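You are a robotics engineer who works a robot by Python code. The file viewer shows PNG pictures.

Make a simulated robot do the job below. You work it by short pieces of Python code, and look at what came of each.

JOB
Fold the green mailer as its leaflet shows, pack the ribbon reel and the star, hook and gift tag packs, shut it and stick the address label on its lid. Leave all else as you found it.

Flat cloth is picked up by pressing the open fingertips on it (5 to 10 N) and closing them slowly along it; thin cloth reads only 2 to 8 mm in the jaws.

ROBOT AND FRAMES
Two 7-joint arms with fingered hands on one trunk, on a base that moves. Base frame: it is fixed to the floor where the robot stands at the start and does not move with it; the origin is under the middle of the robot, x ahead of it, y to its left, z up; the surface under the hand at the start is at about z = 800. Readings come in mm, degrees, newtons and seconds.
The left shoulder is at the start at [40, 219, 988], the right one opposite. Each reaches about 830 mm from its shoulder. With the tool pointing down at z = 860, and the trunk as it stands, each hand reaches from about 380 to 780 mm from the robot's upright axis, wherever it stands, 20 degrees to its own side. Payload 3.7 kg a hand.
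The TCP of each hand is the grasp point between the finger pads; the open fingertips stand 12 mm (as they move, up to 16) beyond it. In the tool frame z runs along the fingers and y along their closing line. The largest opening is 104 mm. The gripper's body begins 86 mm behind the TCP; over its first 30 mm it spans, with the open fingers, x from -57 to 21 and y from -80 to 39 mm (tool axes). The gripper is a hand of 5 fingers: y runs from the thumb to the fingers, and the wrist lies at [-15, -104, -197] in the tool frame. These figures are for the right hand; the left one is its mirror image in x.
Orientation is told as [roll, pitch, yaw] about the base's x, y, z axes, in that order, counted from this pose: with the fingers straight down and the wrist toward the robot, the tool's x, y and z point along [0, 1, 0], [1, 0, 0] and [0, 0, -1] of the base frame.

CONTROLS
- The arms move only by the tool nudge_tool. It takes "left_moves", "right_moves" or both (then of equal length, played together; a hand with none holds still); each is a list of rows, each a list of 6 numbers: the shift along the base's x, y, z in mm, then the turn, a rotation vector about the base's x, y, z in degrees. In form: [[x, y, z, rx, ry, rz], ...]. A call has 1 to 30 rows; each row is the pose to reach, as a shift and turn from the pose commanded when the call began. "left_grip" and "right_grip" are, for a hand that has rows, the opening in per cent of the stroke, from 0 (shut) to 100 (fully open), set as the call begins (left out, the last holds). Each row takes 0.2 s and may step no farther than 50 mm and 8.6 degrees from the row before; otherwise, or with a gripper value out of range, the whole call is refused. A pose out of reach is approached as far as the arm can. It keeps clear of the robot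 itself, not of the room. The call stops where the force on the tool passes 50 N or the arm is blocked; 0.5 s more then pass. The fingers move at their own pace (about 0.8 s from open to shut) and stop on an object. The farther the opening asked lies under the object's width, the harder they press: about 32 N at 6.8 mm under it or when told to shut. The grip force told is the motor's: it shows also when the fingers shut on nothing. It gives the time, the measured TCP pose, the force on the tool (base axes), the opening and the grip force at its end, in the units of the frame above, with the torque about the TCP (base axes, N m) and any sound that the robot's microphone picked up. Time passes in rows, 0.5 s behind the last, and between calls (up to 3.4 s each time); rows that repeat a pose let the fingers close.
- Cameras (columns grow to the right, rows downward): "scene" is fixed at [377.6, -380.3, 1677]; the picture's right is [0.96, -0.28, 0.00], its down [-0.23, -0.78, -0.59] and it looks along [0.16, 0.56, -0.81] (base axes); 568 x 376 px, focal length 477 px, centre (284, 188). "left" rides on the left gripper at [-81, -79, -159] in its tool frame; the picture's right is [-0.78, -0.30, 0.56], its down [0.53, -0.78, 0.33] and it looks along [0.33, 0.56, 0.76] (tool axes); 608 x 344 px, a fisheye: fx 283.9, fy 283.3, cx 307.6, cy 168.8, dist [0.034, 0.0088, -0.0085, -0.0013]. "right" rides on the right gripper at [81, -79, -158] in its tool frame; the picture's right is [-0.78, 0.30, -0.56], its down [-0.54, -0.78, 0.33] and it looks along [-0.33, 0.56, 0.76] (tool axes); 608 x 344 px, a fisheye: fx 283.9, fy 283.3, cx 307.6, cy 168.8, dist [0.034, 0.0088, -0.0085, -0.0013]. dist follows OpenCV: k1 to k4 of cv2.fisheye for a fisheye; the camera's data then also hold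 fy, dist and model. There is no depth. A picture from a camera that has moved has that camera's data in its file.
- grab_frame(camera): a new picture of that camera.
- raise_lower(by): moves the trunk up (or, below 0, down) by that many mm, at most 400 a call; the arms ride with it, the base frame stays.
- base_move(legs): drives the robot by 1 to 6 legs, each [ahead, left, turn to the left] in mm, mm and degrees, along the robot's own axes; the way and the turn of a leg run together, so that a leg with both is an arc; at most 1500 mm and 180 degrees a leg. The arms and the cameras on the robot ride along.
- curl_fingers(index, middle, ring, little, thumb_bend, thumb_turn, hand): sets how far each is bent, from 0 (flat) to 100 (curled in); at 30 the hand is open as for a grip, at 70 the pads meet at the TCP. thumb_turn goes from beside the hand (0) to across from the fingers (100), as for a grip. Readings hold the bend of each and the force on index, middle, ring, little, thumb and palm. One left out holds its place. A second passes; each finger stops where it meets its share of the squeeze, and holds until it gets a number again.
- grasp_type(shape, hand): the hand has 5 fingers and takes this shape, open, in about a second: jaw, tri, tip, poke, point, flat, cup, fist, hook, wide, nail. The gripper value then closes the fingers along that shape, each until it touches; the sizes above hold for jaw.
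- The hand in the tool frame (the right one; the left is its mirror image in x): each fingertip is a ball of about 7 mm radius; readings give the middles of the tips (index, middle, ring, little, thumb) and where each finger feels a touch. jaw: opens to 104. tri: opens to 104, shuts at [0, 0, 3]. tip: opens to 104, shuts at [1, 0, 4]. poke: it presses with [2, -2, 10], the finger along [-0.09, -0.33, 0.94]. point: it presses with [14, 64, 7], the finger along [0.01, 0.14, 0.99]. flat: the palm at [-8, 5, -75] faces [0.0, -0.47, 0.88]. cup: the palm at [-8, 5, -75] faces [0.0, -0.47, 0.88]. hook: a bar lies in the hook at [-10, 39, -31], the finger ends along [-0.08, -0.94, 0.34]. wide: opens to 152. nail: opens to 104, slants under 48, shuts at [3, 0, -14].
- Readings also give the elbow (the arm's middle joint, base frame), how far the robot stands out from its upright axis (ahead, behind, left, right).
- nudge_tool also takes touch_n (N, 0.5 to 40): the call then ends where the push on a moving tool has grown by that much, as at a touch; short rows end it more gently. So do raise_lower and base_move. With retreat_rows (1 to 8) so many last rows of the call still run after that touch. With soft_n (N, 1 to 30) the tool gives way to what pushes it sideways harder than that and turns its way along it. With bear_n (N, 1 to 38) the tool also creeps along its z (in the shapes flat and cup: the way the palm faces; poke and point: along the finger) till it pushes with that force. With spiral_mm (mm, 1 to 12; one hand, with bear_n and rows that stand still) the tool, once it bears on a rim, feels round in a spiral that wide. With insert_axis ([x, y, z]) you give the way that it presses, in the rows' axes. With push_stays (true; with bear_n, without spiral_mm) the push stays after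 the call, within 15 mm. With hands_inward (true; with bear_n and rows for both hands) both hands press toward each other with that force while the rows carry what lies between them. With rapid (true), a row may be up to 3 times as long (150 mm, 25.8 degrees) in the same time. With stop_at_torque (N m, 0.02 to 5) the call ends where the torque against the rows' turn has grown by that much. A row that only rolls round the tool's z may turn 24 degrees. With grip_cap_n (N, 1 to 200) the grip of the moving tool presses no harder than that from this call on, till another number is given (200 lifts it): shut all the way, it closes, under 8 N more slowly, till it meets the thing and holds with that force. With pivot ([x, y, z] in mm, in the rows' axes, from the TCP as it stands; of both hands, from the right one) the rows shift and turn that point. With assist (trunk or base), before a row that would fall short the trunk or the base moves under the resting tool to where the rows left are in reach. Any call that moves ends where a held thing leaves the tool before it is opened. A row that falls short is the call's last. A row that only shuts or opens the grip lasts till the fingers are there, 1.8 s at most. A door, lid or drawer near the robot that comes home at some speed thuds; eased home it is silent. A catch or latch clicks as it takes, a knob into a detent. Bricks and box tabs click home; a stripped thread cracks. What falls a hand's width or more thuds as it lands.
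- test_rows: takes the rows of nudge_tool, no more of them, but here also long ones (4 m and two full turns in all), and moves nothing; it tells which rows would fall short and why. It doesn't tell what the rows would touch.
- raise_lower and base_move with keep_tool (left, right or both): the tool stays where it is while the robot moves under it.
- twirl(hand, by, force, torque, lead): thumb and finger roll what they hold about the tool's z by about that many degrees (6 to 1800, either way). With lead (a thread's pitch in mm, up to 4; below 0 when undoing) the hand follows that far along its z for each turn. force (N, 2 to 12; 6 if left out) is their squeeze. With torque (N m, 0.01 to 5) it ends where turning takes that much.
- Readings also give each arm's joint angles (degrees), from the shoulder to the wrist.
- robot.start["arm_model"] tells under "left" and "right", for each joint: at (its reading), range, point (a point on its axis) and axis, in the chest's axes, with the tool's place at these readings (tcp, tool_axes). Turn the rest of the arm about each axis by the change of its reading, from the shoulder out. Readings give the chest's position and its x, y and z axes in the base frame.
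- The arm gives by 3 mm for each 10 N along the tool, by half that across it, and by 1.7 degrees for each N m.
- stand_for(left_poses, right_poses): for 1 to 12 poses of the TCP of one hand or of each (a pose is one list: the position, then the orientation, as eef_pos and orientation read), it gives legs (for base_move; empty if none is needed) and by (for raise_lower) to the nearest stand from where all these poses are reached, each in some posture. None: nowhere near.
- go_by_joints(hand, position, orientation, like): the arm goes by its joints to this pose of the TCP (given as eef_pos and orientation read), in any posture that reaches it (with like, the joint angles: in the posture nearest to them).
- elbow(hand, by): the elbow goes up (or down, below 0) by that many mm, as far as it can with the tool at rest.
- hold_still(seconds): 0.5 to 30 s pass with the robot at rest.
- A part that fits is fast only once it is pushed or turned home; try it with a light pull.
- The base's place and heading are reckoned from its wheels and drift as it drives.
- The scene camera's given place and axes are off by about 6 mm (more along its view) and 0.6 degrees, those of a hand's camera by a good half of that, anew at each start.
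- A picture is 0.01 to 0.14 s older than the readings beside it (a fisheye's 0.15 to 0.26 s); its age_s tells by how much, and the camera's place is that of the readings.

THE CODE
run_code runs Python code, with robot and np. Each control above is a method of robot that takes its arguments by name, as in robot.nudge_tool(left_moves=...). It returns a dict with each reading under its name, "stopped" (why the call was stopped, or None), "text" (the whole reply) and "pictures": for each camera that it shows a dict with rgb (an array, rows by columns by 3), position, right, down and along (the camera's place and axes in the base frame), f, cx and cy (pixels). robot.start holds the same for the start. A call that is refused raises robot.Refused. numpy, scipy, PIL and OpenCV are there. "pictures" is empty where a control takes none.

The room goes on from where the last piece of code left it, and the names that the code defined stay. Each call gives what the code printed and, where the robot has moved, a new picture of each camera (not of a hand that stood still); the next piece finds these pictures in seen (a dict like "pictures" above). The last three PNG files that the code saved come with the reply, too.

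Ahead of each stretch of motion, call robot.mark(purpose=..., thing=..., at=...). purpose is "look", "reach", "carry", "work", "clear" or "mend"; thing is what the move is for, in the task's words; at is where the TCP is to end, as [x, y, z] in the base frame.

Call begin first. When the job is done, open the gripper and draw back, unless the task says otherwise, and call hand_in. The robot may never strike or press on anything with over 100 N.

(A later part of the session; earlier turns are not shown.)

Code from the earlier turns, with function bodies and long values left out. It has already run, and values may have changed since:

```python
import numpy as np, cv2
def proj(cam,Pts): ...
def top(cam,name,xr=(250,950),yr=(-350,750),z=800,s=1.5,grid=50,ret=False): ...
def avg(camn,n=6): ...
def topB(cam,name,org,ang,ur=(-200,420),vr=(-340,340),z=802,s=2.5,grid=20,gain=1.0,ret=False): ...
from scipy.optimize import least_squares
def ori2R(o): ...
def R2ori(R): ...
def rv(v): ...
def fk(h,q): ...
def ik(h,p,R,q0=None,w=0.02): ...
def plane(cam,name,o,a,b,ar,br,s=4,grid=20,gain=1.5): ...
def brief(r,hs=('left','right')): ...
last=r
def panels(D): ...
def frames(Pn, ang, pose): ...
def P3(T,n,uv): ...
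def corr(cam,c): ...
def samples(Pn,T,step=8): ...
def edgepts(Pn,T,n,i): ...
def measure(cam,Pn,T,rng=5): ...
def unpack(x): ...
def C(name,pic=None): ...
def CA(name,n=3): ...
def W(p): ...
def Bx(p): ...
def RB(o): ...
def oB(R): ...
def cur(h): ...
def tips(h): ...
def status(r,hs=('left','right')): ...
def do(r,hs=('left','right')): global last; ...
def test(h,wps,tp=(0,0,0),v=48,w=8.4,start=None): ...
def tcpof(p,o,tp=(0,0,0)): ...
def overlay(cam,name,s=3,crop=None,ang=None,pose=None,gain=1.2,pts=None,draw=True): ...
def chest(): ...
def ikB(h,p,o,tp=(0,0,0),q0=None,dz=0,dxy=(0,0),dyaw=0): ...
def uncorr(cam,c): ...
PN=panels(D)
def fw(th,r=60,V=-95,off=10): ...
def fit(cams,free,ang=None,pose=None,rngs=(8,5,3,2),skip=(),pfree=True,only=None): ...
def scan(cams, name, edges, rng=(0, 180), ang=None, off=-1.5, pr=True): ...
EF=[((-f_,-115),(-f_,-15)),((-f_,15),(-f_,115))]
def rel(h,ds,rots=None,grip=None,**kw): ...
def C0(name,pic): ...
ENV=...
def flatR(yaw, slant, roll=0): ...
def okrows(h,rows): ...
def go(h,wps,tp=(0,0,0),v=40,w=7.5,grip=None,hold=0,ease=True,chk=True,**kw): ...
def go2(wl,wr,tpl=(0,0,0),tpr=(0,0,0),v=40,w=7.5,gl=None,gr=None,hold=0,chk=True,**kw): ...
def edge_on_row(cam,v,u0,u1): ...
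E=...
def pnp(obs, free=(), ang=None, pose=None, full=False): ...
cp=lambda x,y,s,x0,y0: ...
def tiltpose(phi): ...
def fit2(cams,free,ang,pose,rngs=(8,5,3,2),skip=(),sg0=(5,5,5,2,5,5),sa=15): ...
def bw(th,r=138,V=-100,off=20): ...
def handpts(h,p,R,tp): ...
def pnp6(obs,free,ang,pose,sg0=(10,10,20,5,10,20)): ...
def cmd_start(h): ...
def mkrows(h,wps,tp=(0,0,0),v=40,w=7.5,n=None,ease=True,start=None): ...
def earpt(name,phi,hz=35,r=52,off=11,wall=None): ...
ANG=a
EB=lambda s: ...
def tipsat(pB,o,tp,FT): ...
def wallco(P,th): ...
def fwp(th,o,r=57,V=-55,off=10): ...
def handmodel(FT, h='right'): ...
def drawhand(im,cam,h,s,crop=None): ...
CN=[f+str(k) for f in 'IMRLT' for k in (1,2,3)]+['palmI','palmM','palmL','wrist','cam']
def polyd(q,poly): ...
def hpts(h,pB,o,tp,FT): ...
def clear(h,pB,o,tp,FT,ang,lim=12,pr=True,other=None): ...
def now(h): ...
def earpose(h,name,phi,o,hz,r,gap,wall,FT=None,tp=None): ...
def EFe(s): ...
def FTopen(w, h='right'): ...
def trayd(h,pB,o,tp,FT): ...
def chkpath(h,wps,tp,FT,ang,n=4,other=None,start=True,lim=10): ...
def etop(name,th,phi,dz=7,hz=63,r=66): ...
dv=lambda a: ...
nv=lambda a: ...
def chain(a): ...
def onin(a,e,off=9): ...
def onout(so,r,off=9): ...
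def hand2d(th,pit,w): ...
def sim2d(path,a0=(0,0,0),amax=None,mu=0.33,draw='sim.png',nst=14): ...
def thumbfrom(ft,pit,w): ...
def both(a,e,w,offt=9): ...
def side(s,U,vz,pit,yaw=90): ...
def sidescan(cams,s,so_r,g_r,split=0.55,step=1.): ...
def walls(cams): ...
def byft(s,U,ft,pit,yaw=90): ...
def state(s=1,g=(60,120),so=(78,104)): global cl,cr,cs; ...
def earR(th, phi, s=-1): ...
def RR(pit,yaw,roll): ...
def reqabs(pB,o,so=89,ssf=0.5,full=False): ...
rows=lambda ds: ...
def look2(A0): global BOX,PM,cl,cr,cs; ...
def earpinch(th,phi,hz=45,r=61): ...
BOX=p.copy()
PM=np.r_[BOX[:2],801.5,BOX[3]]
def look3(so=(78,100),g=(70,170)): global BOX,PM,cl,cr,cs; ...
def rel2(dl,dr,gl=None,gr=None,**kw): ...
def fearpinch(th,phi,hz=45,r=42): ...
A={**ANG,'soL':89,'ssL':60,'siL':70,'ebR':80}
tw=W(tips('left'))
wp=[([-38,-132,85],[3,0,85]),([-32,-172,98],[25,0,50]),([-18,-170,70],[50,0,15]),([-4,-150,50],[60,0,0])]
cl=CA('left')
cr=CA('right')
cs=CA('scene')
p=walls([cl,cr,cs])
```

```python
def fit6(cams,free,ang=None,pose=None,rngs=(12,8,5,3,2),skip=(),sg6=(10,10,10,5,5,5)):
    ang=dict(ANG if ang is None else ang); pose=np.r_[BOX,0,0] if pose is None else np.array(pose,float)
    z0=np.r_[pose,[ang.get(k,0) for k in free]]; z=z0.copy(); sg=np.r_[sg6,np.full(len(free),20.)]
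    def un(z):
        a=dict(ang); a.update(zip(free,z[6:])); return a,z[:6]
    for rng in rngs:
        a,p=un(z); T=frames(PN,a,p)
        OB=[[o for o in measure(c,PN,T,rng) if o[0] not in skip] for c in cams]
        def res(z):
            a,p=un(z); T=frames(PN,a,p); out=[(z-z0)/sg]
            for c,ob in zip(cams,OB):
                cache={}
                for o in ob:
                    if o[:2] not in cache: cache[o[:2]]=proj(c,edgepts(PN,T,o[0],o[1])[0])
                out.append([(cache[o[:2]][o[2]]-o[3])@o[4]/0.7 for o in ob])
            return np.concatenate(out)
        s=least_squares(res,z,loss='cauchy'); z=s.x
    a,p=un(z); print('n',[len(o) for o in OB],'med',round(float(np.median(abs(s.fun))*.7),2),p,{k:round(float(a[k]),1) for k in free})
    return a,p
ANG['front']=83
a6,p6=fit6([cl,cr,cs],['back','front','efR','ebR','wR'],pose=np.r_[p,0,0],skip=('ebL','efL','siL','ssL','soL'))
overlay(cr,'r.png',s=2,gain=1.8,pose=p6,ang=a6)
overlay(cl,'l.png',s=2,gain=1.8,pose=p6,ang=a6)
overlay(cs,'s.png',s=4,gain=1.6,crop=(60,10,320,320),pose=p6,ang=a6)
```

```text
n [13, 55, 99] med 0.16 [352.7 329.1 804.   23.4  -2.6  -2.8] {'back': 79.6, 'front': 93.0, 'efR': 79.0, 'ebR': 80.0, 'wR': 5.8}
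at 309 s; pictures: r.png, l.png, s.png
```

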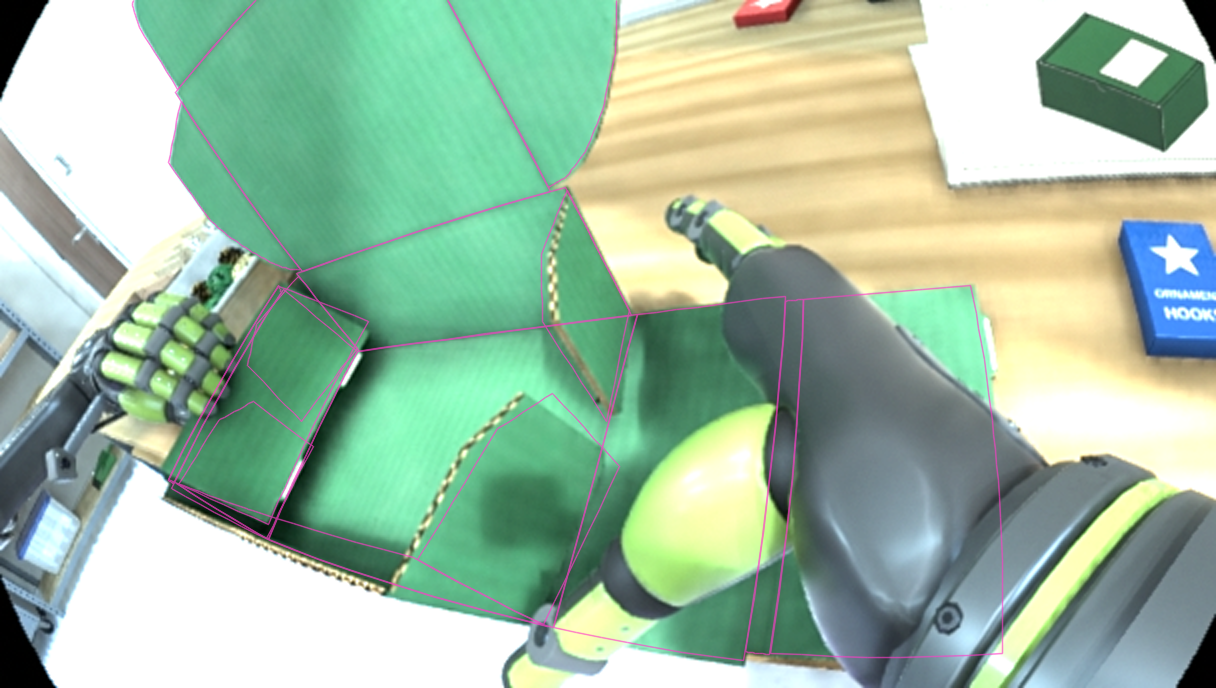

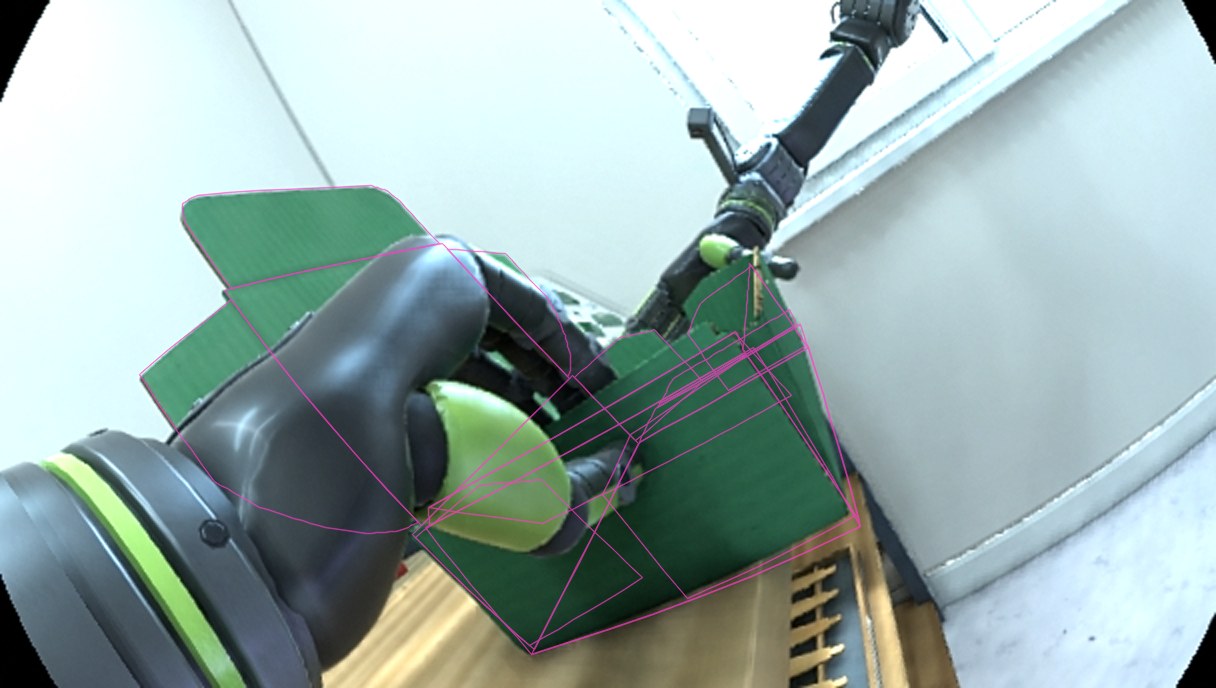

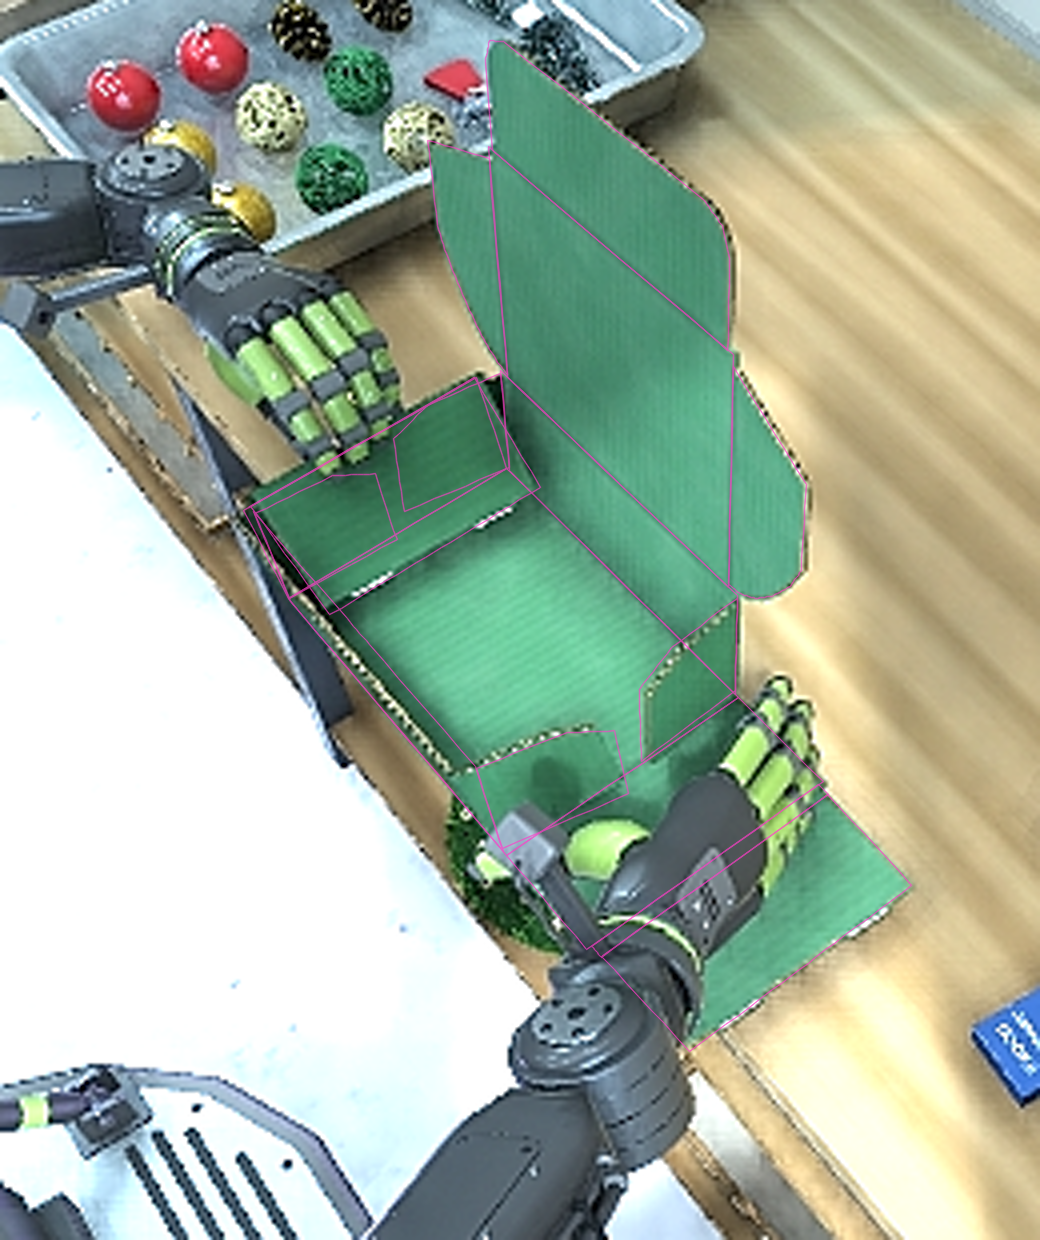

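```python
a6,p6=fit6([cl,cr,cs],['back'],pose=np.r_[p6[:4],0,-2],skip=('ebL','efL','siL','ssL','soL','front','efR','ebR'),sg6=(10,10,10,5,0.05,5))
BOX=np.r_[p6[:2],803,p6[3]]; status(last)
pr_,Rr=cur('right'); tgt=([-2,-140,52],[66,0,0])
rows=mkrows('right',[tgt],n=5); print(rows.round(1))
do(robot.nudge_tool(right_moves=rows.round(2).tolist(),left_moves=[[0]*6]*5,right_grip=100,left_grip=7,grip_cap_n=8))
do(robot.curl_fingers(index=0,middle=0,ring=0,little=0,hand='right'))
print(last['right_fingertips'],last['right_bend'])
def look6(pitch=0.05):
    global cl,cr,cs,BOX,a6,p6
    cl=CA('left'); cr=CA('right'); cs=CA('scene')
    a6,p6=fit6([cl,cr,cs],['back'],pose=np.r_[p6[:4],0,p6[5]],skip=('ebL','efL','siL','ssL','soL','front','efR','ebR'),sg6=(10,10,10,5,pitch,5))
    ANG['back']=a6['back']; BOX=p6.copy(); r=scan([cl,cr,cs],'front',EF,(76,100)); BOX=np.r_[p6[:2],803,p6[3]]
    ANG['front']=max(r[:2],key=lambda x:x[1])[0]
    print(tips('right').round(1)); print(tips('left').round(1))
    overlay(cr,'r.png',s=2,gain=1.8,pose=p6,pts=W(tips('right')))
    overlay(cl,'l.png',s=4,gain=1.8,crop=(200,100,460,340),pose=p6)
    overlay(cs,'s.png',s=4,gain=1.6,crop=(60,60,320,320),pose=p6,pts=W(tips('right')))
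look6()
```

```text
n [7, 48, 98] med 0.16 [352.8 329.3 807.3  23.4  -0.   -2.7] {'back': 82.3}
t 309.0 stopped: None | chest z 1199.8 base [-106.8, 198.4, 21.8]
  left tcpB [-23.5 127.9  66.6] oB [  0.3 -52.8 -90. ] FB [ 0.6  3.2 13. ] w 19.1 ff [17.7, 7.9, 5.8, 0.1, 23.2, 0.1] q [  28   33  -39   73  136  -68 -100] elb [-280.  441.  168.]
  right tcpB [ -19.1 -147.8   50.2] oB [59.7  0.  -2.8] FB [-0.5  0.  -0.2] w 157.5 ff [0.0, 0.0, 0.1, 0.1, 0.0, 0.0] q [ 14  60 -41  97 123 -20  -4] elb [-389. -424.  235.]
  >> left_mean force [-1.8, 1.75, 12.3]
  >> left_touch [[-6.5, 15.0, 2.4], [11.1, 15.1, 2.3], [27.5, 14.7, -2.4], None, [3.1, -8.1, 8.0]]
  >> right_mean force [-0.01, 0.11, 0.0]
[[ 2.5  2.8  0.4  1.2  0.5  0.6]
 [ 5.   5.6  0.7  2.3  0.9  1.1]
 [ 7.5  8.3  1.1  3.5  1.4  1.7]
 [10.1 11.1  1.4  4.7  1.9  2.2]
 [12.6 13.9  1.8  5.8  2.4  2.8]]
t 310.5 stopped: None | chest z 1200.1 base [-106.8, 198.4, 21.8]
  left tcpB [-22.8 126.4  66. ] oB [  0.  -53.1 -89.9] FB [ 0.7 -0.3 11.5] w 21.5 ff [6.4, 3.1, 2.4, 0.0, 6.0, 0.0] q [  28   33  -39   73  136  -69 -100] elb [-283.  441.  161.]
  right tcpB [  -0.6 -139.8   51.6] oB [66.2  0.3 -0. ] FB [-0.2  0.1 -0.1] w 151.4 ff [0.1, 0.0, 0.0, 0.1, 0.0, 0.0] q [ 15  52 -35  88 129 -31 -11] elb [-378. -399.  202.]
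  >> left_touch [[-6.1, 15.1, 3.3], [11.5, 16.3, 1.8], [27.8, 16.3, -1.1], None, [2.0, -8.2, 8.3]]
  >> left joints allow a turn about the tool's z of [100.0, -100.0]
  >> right joints allow a turn about the tool's z of [170.0, -80.0]
t 311.8 stopped: None | chest z 1200.1 base [-106.8, 198.4, 21.8]
  left tcpB [-22.9 126.6  65.9] oB [  0.  -53.1 -89.9] FB [ 0.1  1.4 11.5] w 21.4 ff [6.0, 3.0, 3.0, 0.0, 6.5, 0.1] q [  28   33  -39   73  136  -69 -100] elb [-283.  441.  161.]
  right tcpB [  -0.7 -139.8   51.6] oB [66.2  0.3 -0.1] FB [ 1.1  0.3 -0.6] w 160.1 ff [0.1, 0.0, 0.0, 0.1, 0.1, 0.0] q [ 15  52 -35  88 129 -31 -11] elb [-378. -399.  202.]
  >> left_mean force [0.56, -0.05, 11.62]
  >> left_touch [[-6.0, 15.8, 3.0], [11.0, 16.4, 2.3], [27.6, 17.2, -1.4], None, [1.5, -7.3, 8.5]]
  >> right_mean force [-0.02, -0.03, -0.02]
[[11.2, 91.1, -20.3], [-9.3, 80.0, -7.0], [-31.6, 82.9, -14.4], [-52.8, 75.6, -36.9], [-0.3, -83.7, -14.9]] [6.0, 18.0, 13.0, 0.0, 0.0, 100.0]
n [6, 57, 100] med 0.18 [352.7 329.1 803.5  23.3  -0.   -1. ] {'back': 82.0}
front [(82.0, 0.178), (81.5, 0.082), (82.5, 0.03)]
[[  90.8 -153.8   69.6]
 [  79.6 -149.9   45.5]
 [  82.4 -165.7   28.1]
 [  75.  -194.8   17.8]
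 [ -84.1 -153.4   57.8]]
[[-29.1 111.9  79.7]
 [-10.7 110.9  80.4]
 [  4.9 113.9  82.6]
 [ 20.5 125.6  86.9]
 [-22.9 132.8  57.2]]
at 312 s; pictures: scene, right, r.png, l.png, s.png
```

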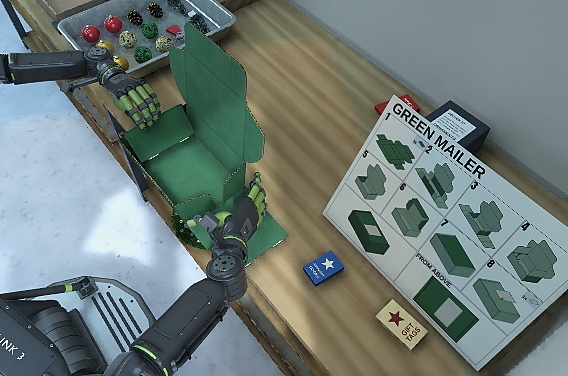

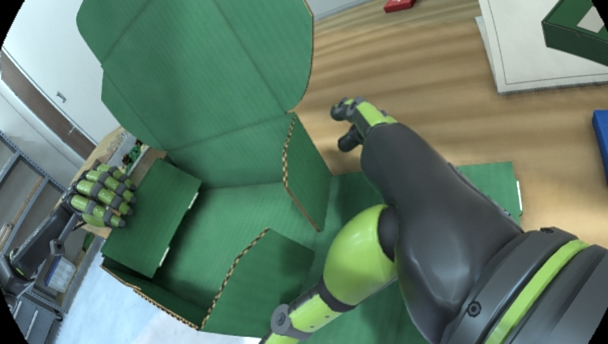

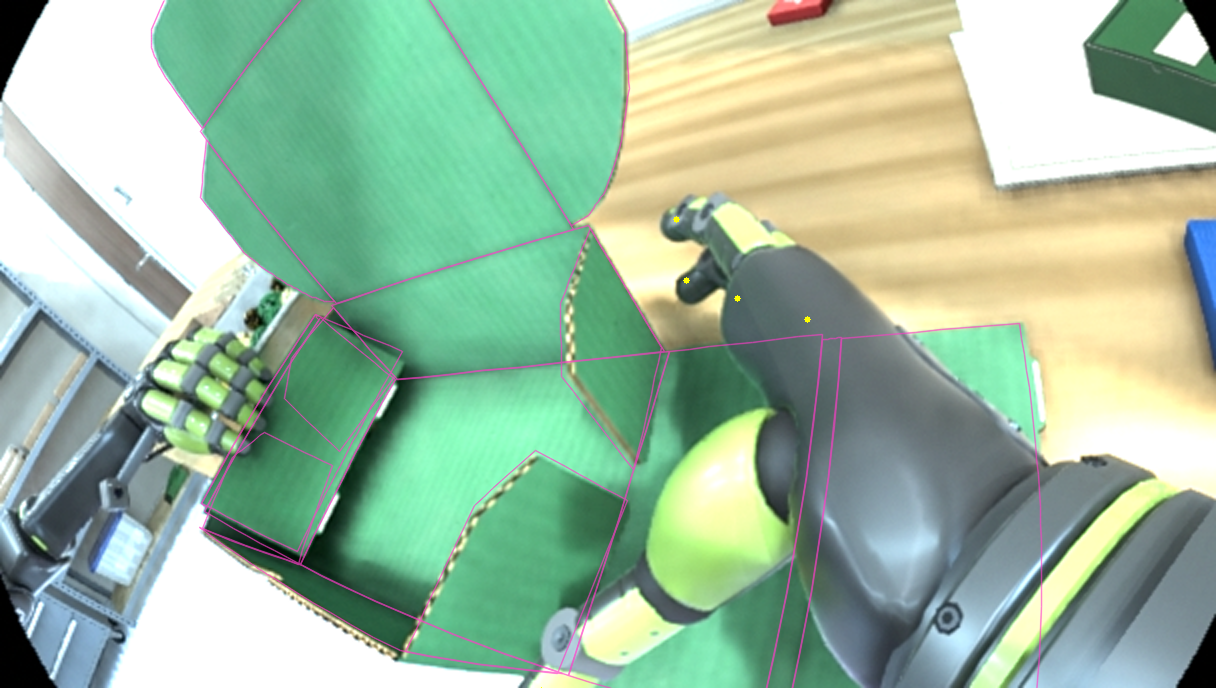

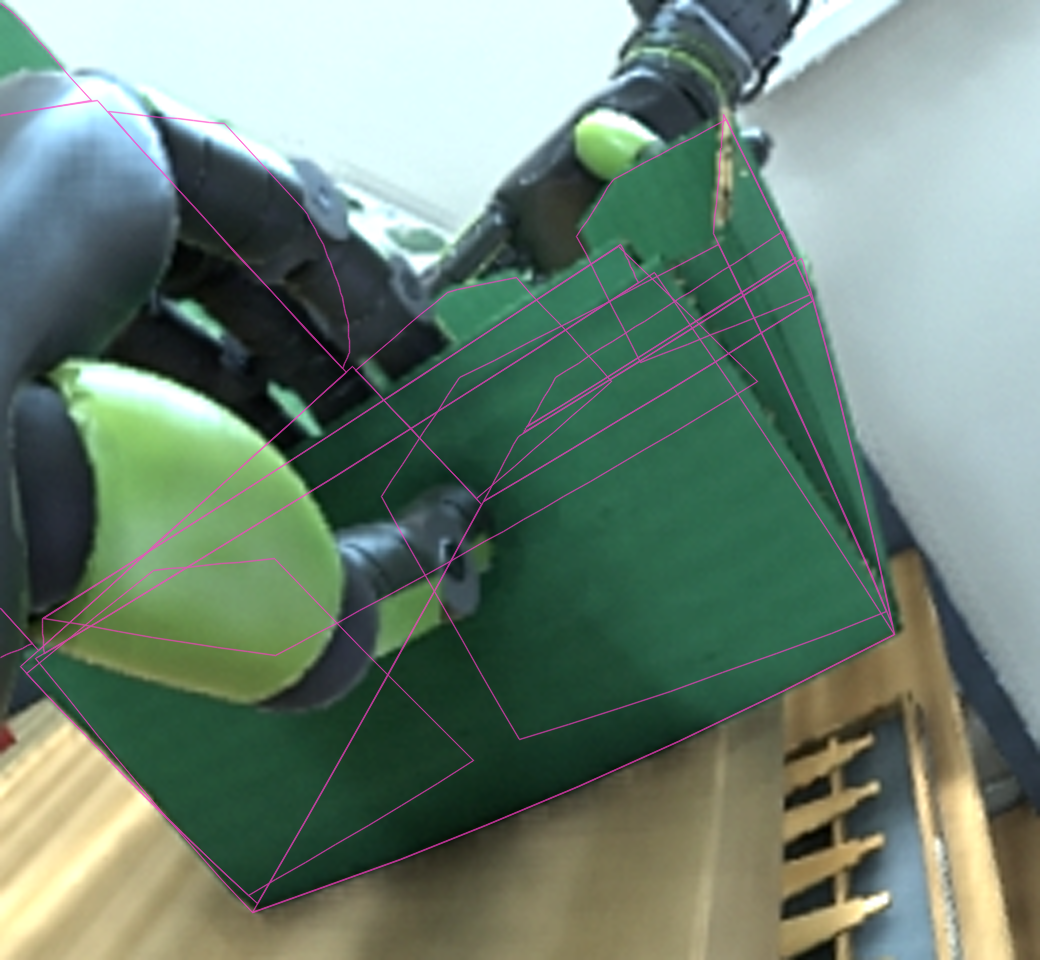

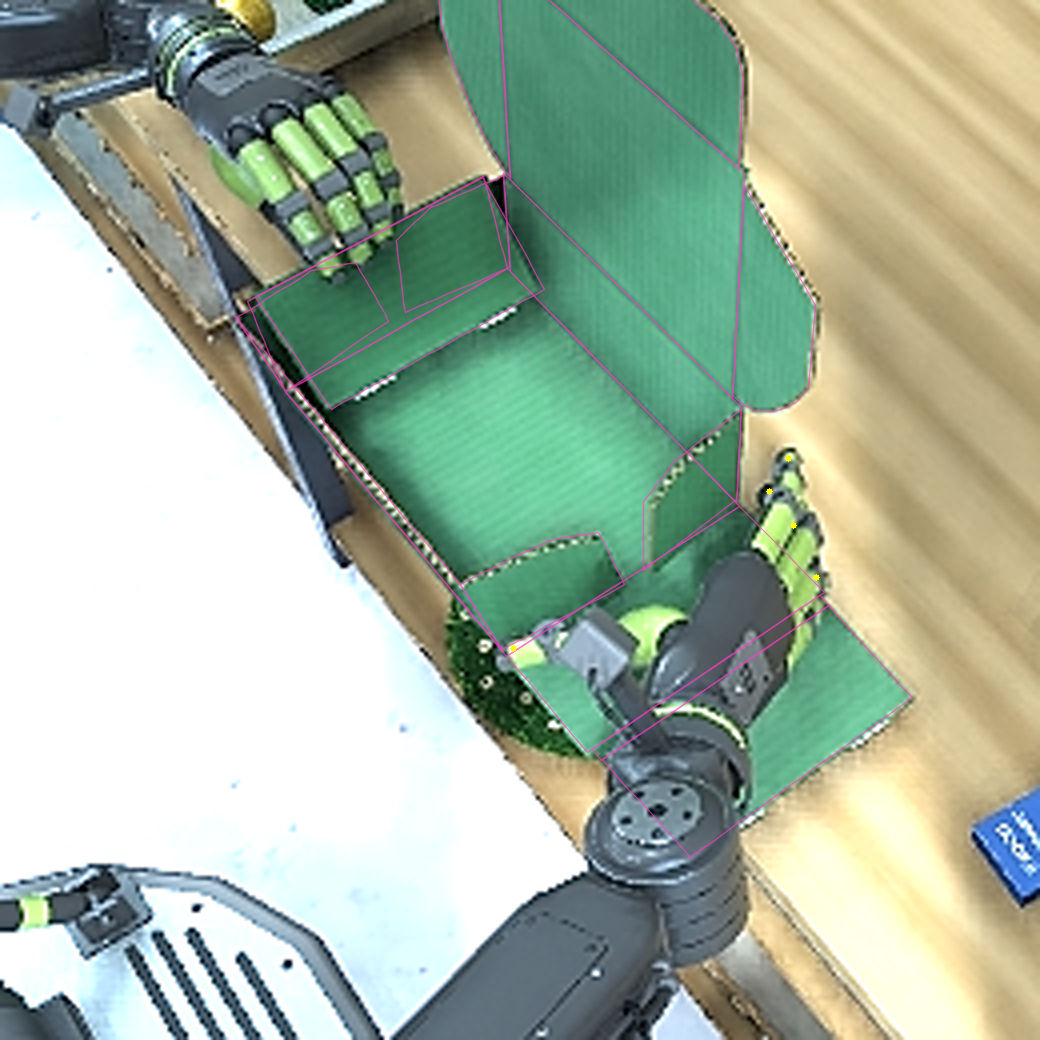

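```python
r=robot.curl_fingers(index=1,middle=1,ring=1,hand='right'); do(r); print(r['text'][:1500])
print(last['right_fingertips'],last['right_bend'])
```

```text
t 313.1 stopped: None | chest z 1200.1 base [-106.8, 198.4, 21.8]
  left tcpB [-22.9 126.6  65.9] oB [  0.  -53.1 -89.8] FB [ 1.2 -0.5 12.1] w 21.4 ff [6.1, 3.0, 3.0, 0.0, 6.7, 0.1] q [  28   33  -39   73  136  -69 -100] elb [-284.  441.  161.]
  right tcpB [  -0.4 -139.7   51.7] oB [66.2  0.3 -0. ] FB [-0.5 -0.4 -0.3] w 165.0 ff [0.0, 0.0, 0.1, 0.1, 0.1, 0.0] q [ 15  52 -35  88 129 -31 -11] elb [-378. -399.  202.]
  >> left_mean force [0.44, -0.16, 11.8]
  >> left_touch [[-7.1, 16.0, 1.9], [10.7, 15.1, 3.0], [28.2, 16.9, -1.1], None, [1.8, -8.0, 8.0]]
  >> right_mean force [0.08, 0.11, -0.1]
t: 313.1
left_eef_pos: [281.5, 436.3, 868.9]
left_orientation: [0.0, -53.1, -66.5]
left_ft_force: [1.3, 0.0, 12.1]
left_mean force: [0.44, -0.16, 11.8]
left_ft_torque: [0.08, -0.05, -0.01]
left_gripper_width: 21.4
left_gripper_force: 7.7
left_shape: wide
left_bend: [60.0, 60.0, 60.0, 64.0, 65.0, 100.0]
left_finger forces: [6.1, 3.0, 3.0, 0.0, 6.7, 0.1]
left_fingertips: [[-6.2, 19.9, 3.5], [12.2, 21.1, 3.9], [27.8, 21.0, 0.2], [43.4, 17.5, -11.7], [0.0, -10.7, 0.3]]
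left_touch: [[-7.1, 16.0, 1.9], [10.7, 15.1, 3.0], [28.2, 16.9, -1.1], -, [1.8, -8.0, 8.0]]
left_joint angles: [27.7, 32.9, -38.6, 72.6, 136.4, -68.6, -100.1]
left_elbow: [-82.6, 621.3, 964.3]
right_eef_pos: [407.7, 200.7, 854.7]
right_orientation: [66.2, 0.3, 23.3]
right_ft_force: [-0.3, -0.6, -0.3]
right_mean force: [0.08, 0.11, -0.1]
right_ft_torque: [0.03, -0.03, -0.01]
right_gripper_width: 165.0
right_gripper_force: 0.2
right_shape: fingers
right_bend: [1.0, 14.0, 8.0, 0.0, 0.0, 100.0]
right_finger forces: [0.0, 0.0, 0.1, 0.1, 0.1, 0.0]
right_fingertips: [[11.4, 95.9, -24.2], [-11.0, 85.3, -7.8], [-32.7, 89.2, -16.9], [-52.9, 75.2, -35.7], [-0.3, -83.7, -14.9]]
right_joint angles: [14.9, 51.8, -35.3, 88.4, 129.2, -30.9, -10.8]
right_elbow: [164.1, -187.3, 1005.0]
trunk travel left (down, up): [-438.0, 33.0]
robot x, y, heading: [-106.8, 198.4, 21.8]
stands out: [584.0, 318.0, 457.0, 538.0]
chest position: [-105.3, 200.9, 1200.1]
chest axes: [[0.9289, 0.3703, -0.0007], [-0.3703, 0.9289, 0.0007], [0.0009, -0.000
[[11.4, 95.9, -24.2], [-11.0, 85.3, -7.8], [-32.7, 89.2, -16.9], [-52.9, 75.2, -35.7], [-0.3, -83.7, -14.9]] [1.0, 14.0, 8.0, 0.0, 0.0, 100.0]
at 313 s; pictures: scene, right
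```

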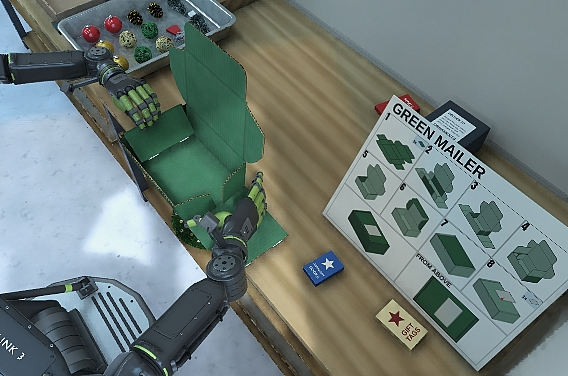

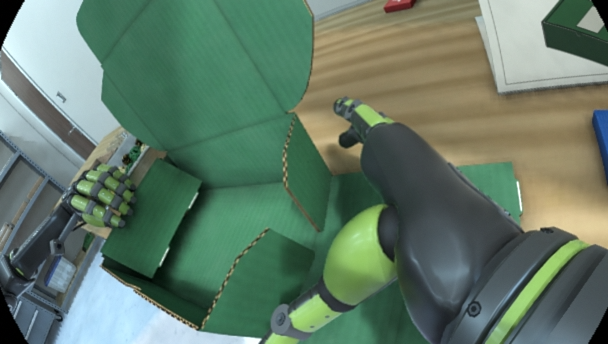

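```python
go('right',[([-6,-122,47],[68,0,0])],v=8,grip_cap_n=200)
print(last['right_fingertips'],last['right_bend'])
if last['right_bend'][1]>3:
    do(robot.curl_fingers(index=0,middle=0,ring=0,hand='right'),('right',)); print(last['right_fingertips'],last['right_bend'])
look6()
```

```text
t 314.3 stopped: None | chest z 1201.1 base [-106.8, 198.4, 21.8]
  right tcpB [  -6.4 -120.9   46.8] oB [67.6 -0.2 -0. ] FB [-1.4 -1.3  0. ] w 164.9 ff [0.0, 0.0, 0.0, 0.1, 0.0, 0.1] q [ 14  50 -36  89 131 -29 -13] elb [-378. -396.  198.]
  >> left_touch [[-6.0, 15.2, 2.8], [11.5, 16.7, 1.9], [27.7, 16.9, -1.0], None, [2.2, -8.5, 8.0]]
  >> right joints allow a turn about the tool's z of [20.0, -90.0]
[[11.4, 95.9, -24.2], [-10.7, 103.7, -15.8], [-32.6, 97.0, -23.1], [-52.9, 75.2, -35.7], [-0.3, -83.7, -14.9]] [0.0, 2.0, 2.0, 0.0, 0.0, 100.0]
n [6, 54, 97] med 0.2 [352.8 328.4 803.6  23.5  -0.   -1. ] {'back': 82.1}
front [(82.5, 0.209), (81.5, 0.094), (82.5, 0.031)]
[[  89.3 -138.5   66.9]
 [  97.2 -139.2   43.3]
 [  90.5 -154.3   25.8]
 [  68.7 -173.6   11.8]
 [ -90.2 -133.9   51.9]]
[[-28.7 112.5  79.7]
 [-10.3 111.4  80.4]
 [  5.3 114.4  82.5]
 [ 20.9 126.   86.9]
 [-22.5 133.4  57.2]]
at 314 s; pictures: scene, right, r.png, l.png, s.png
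```

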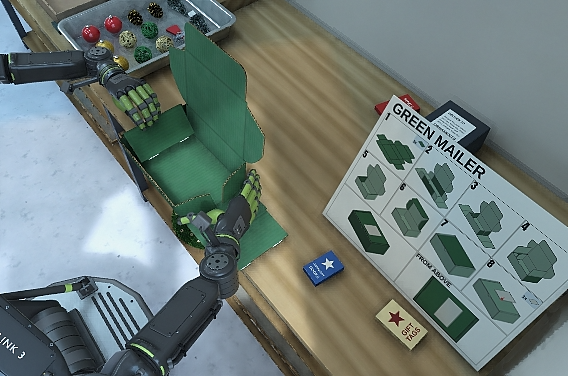

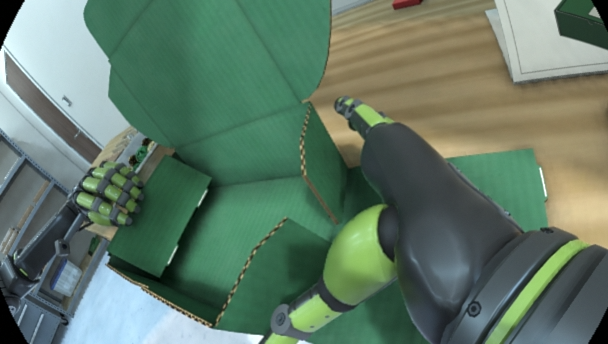

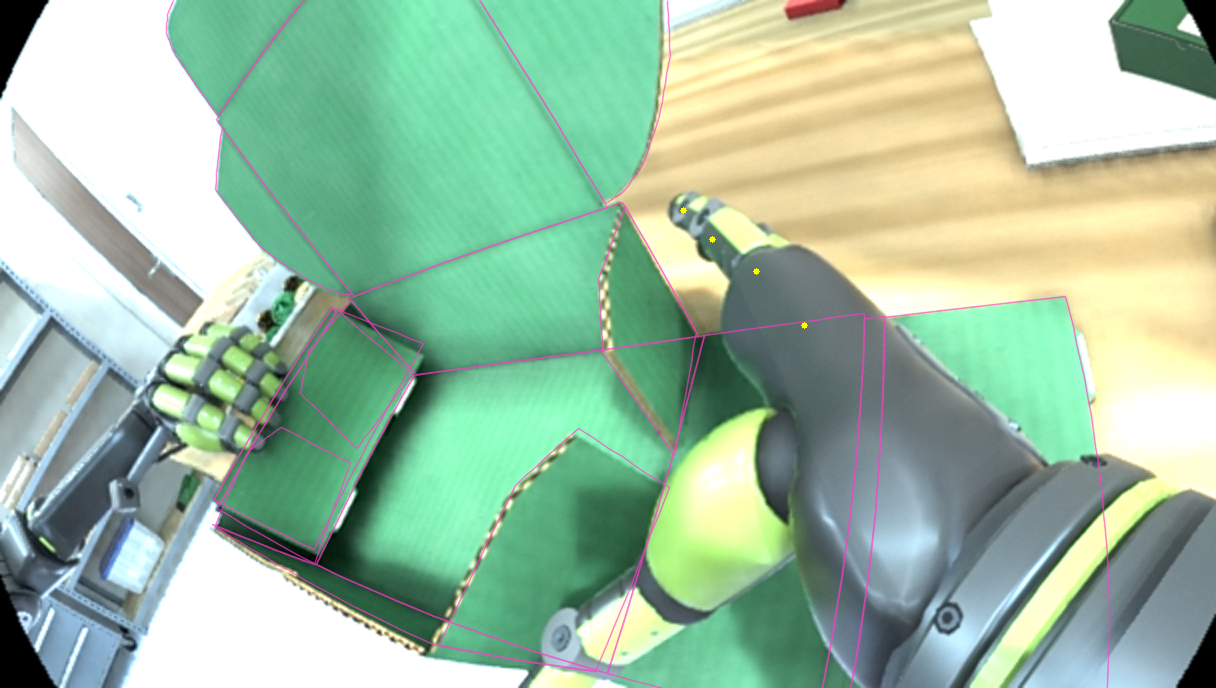

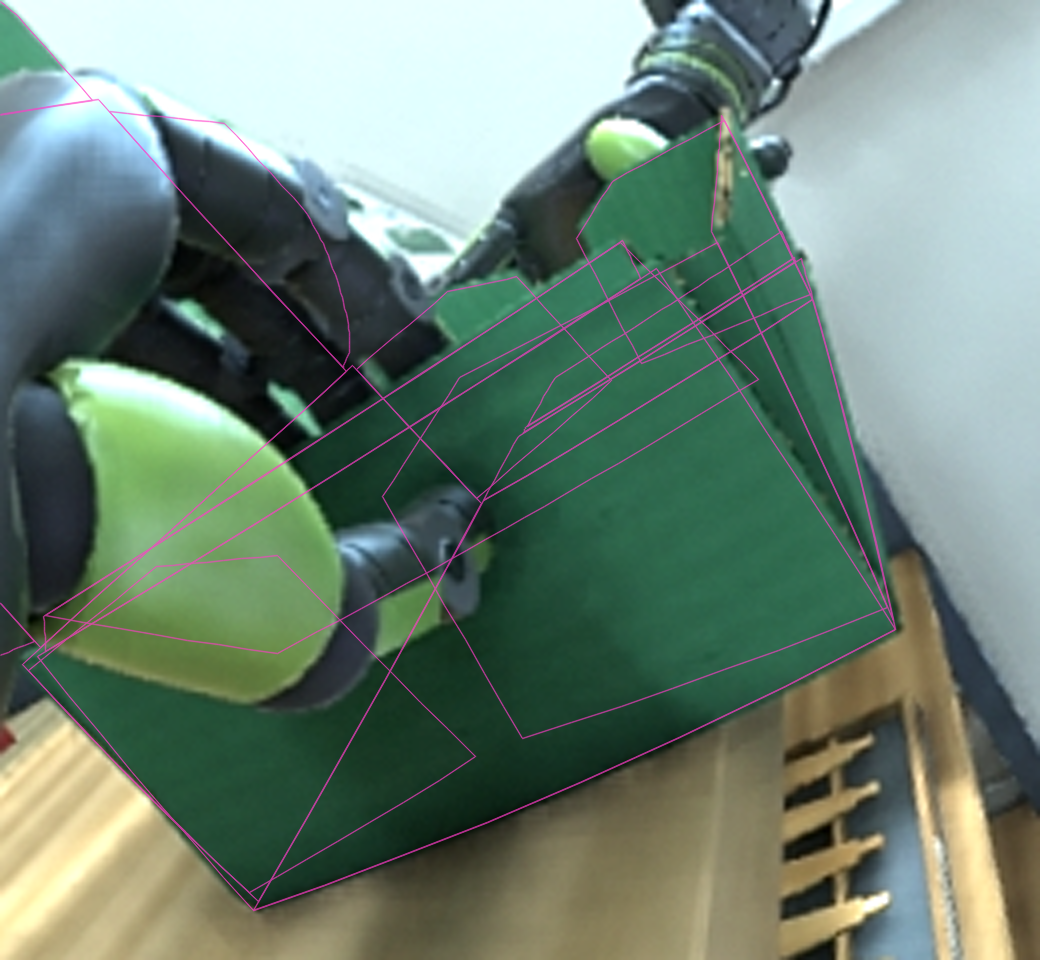

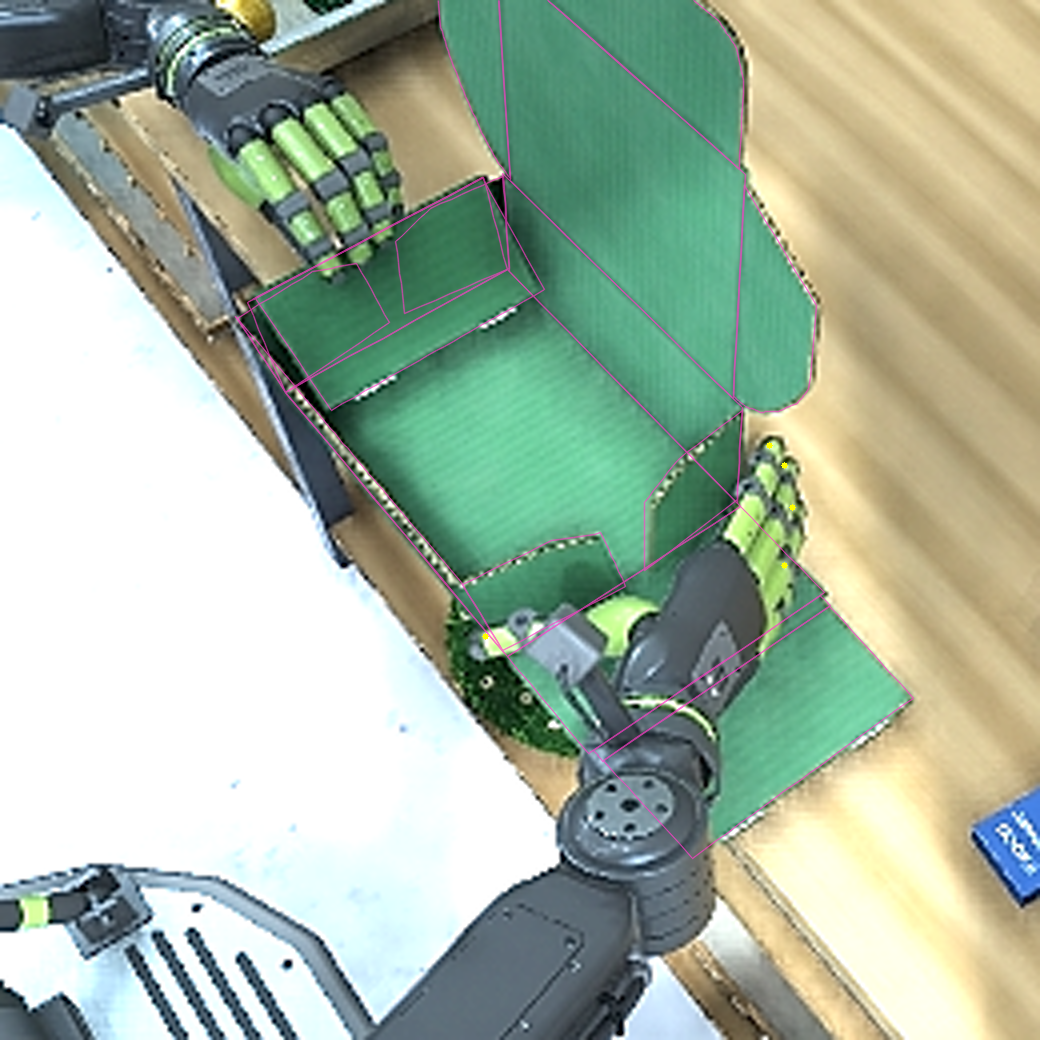

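```python
robot.mark(purpose='work',thing='front and back wall of the green mailer: hold both upright',at=tcpof([-4.3,-106,46],[68,0,0.5]))
go('right',[([-10,-115,46],[68,0,-2]),([-9.5,-110.5,46],[68,0,-2.5]),([-4,-110,46],[68,0,-2.3]),([-4,-105.5,46],[68,0,0.5])],v=3.5,w=1.5)
look6()
```

```text
t 316.6 stopped: None | chest z 1201.1 base [-106.8, 198.4, 21.8]
  right tcpB [  -4.9 -106.5   46.2] oB [68.3  0.   0.7] FB [ 0.7 -1.3 -0.3] w 165.0 ff [0.0, 0.0, 0.0, 0.2, 1.1, 0.1] q [ 15  49 -38  89 130 -29 -12] elb [-371. -385.  194.]
  >> left_touch [[-6.1, 16.5, 2.8], [11.4, 15.9, 1.4], [28.3, 16.7, -1.2], None, [2.8, -8.6, 7.8]]
  >> right_touch [None, None, None, None, [2.6, -78.6, -11.2]]
  >> right joints allow a turn about the tool's z of [20.0, -90.0]
n [6, 57, 100] med 0.22 [353.3 328.1 803.5  23.3  -0.   -0.9] {'back': 82.1}
front [(82.0, 0.208), (82.0, 0.094), (82.5, 0.032)]
[[  91.3 -122.7   65.7]
 [  99.7 -125.2   41.9]
 [  92.7 -137.9   24.5]
 [  71.2 -157.5   10.2]
 [ -88.3 -121.3   51.4]]
[[-29.4 113.   79.7]
 [-11.  112.1  80.4]
 [  4.6 115.2  82.5]
 [ 20.2 126.9  86.9]
 [-24.2 131.9  56.2]]
at 317 s; pictures: scene, right, r.png, l.png, s.png
```

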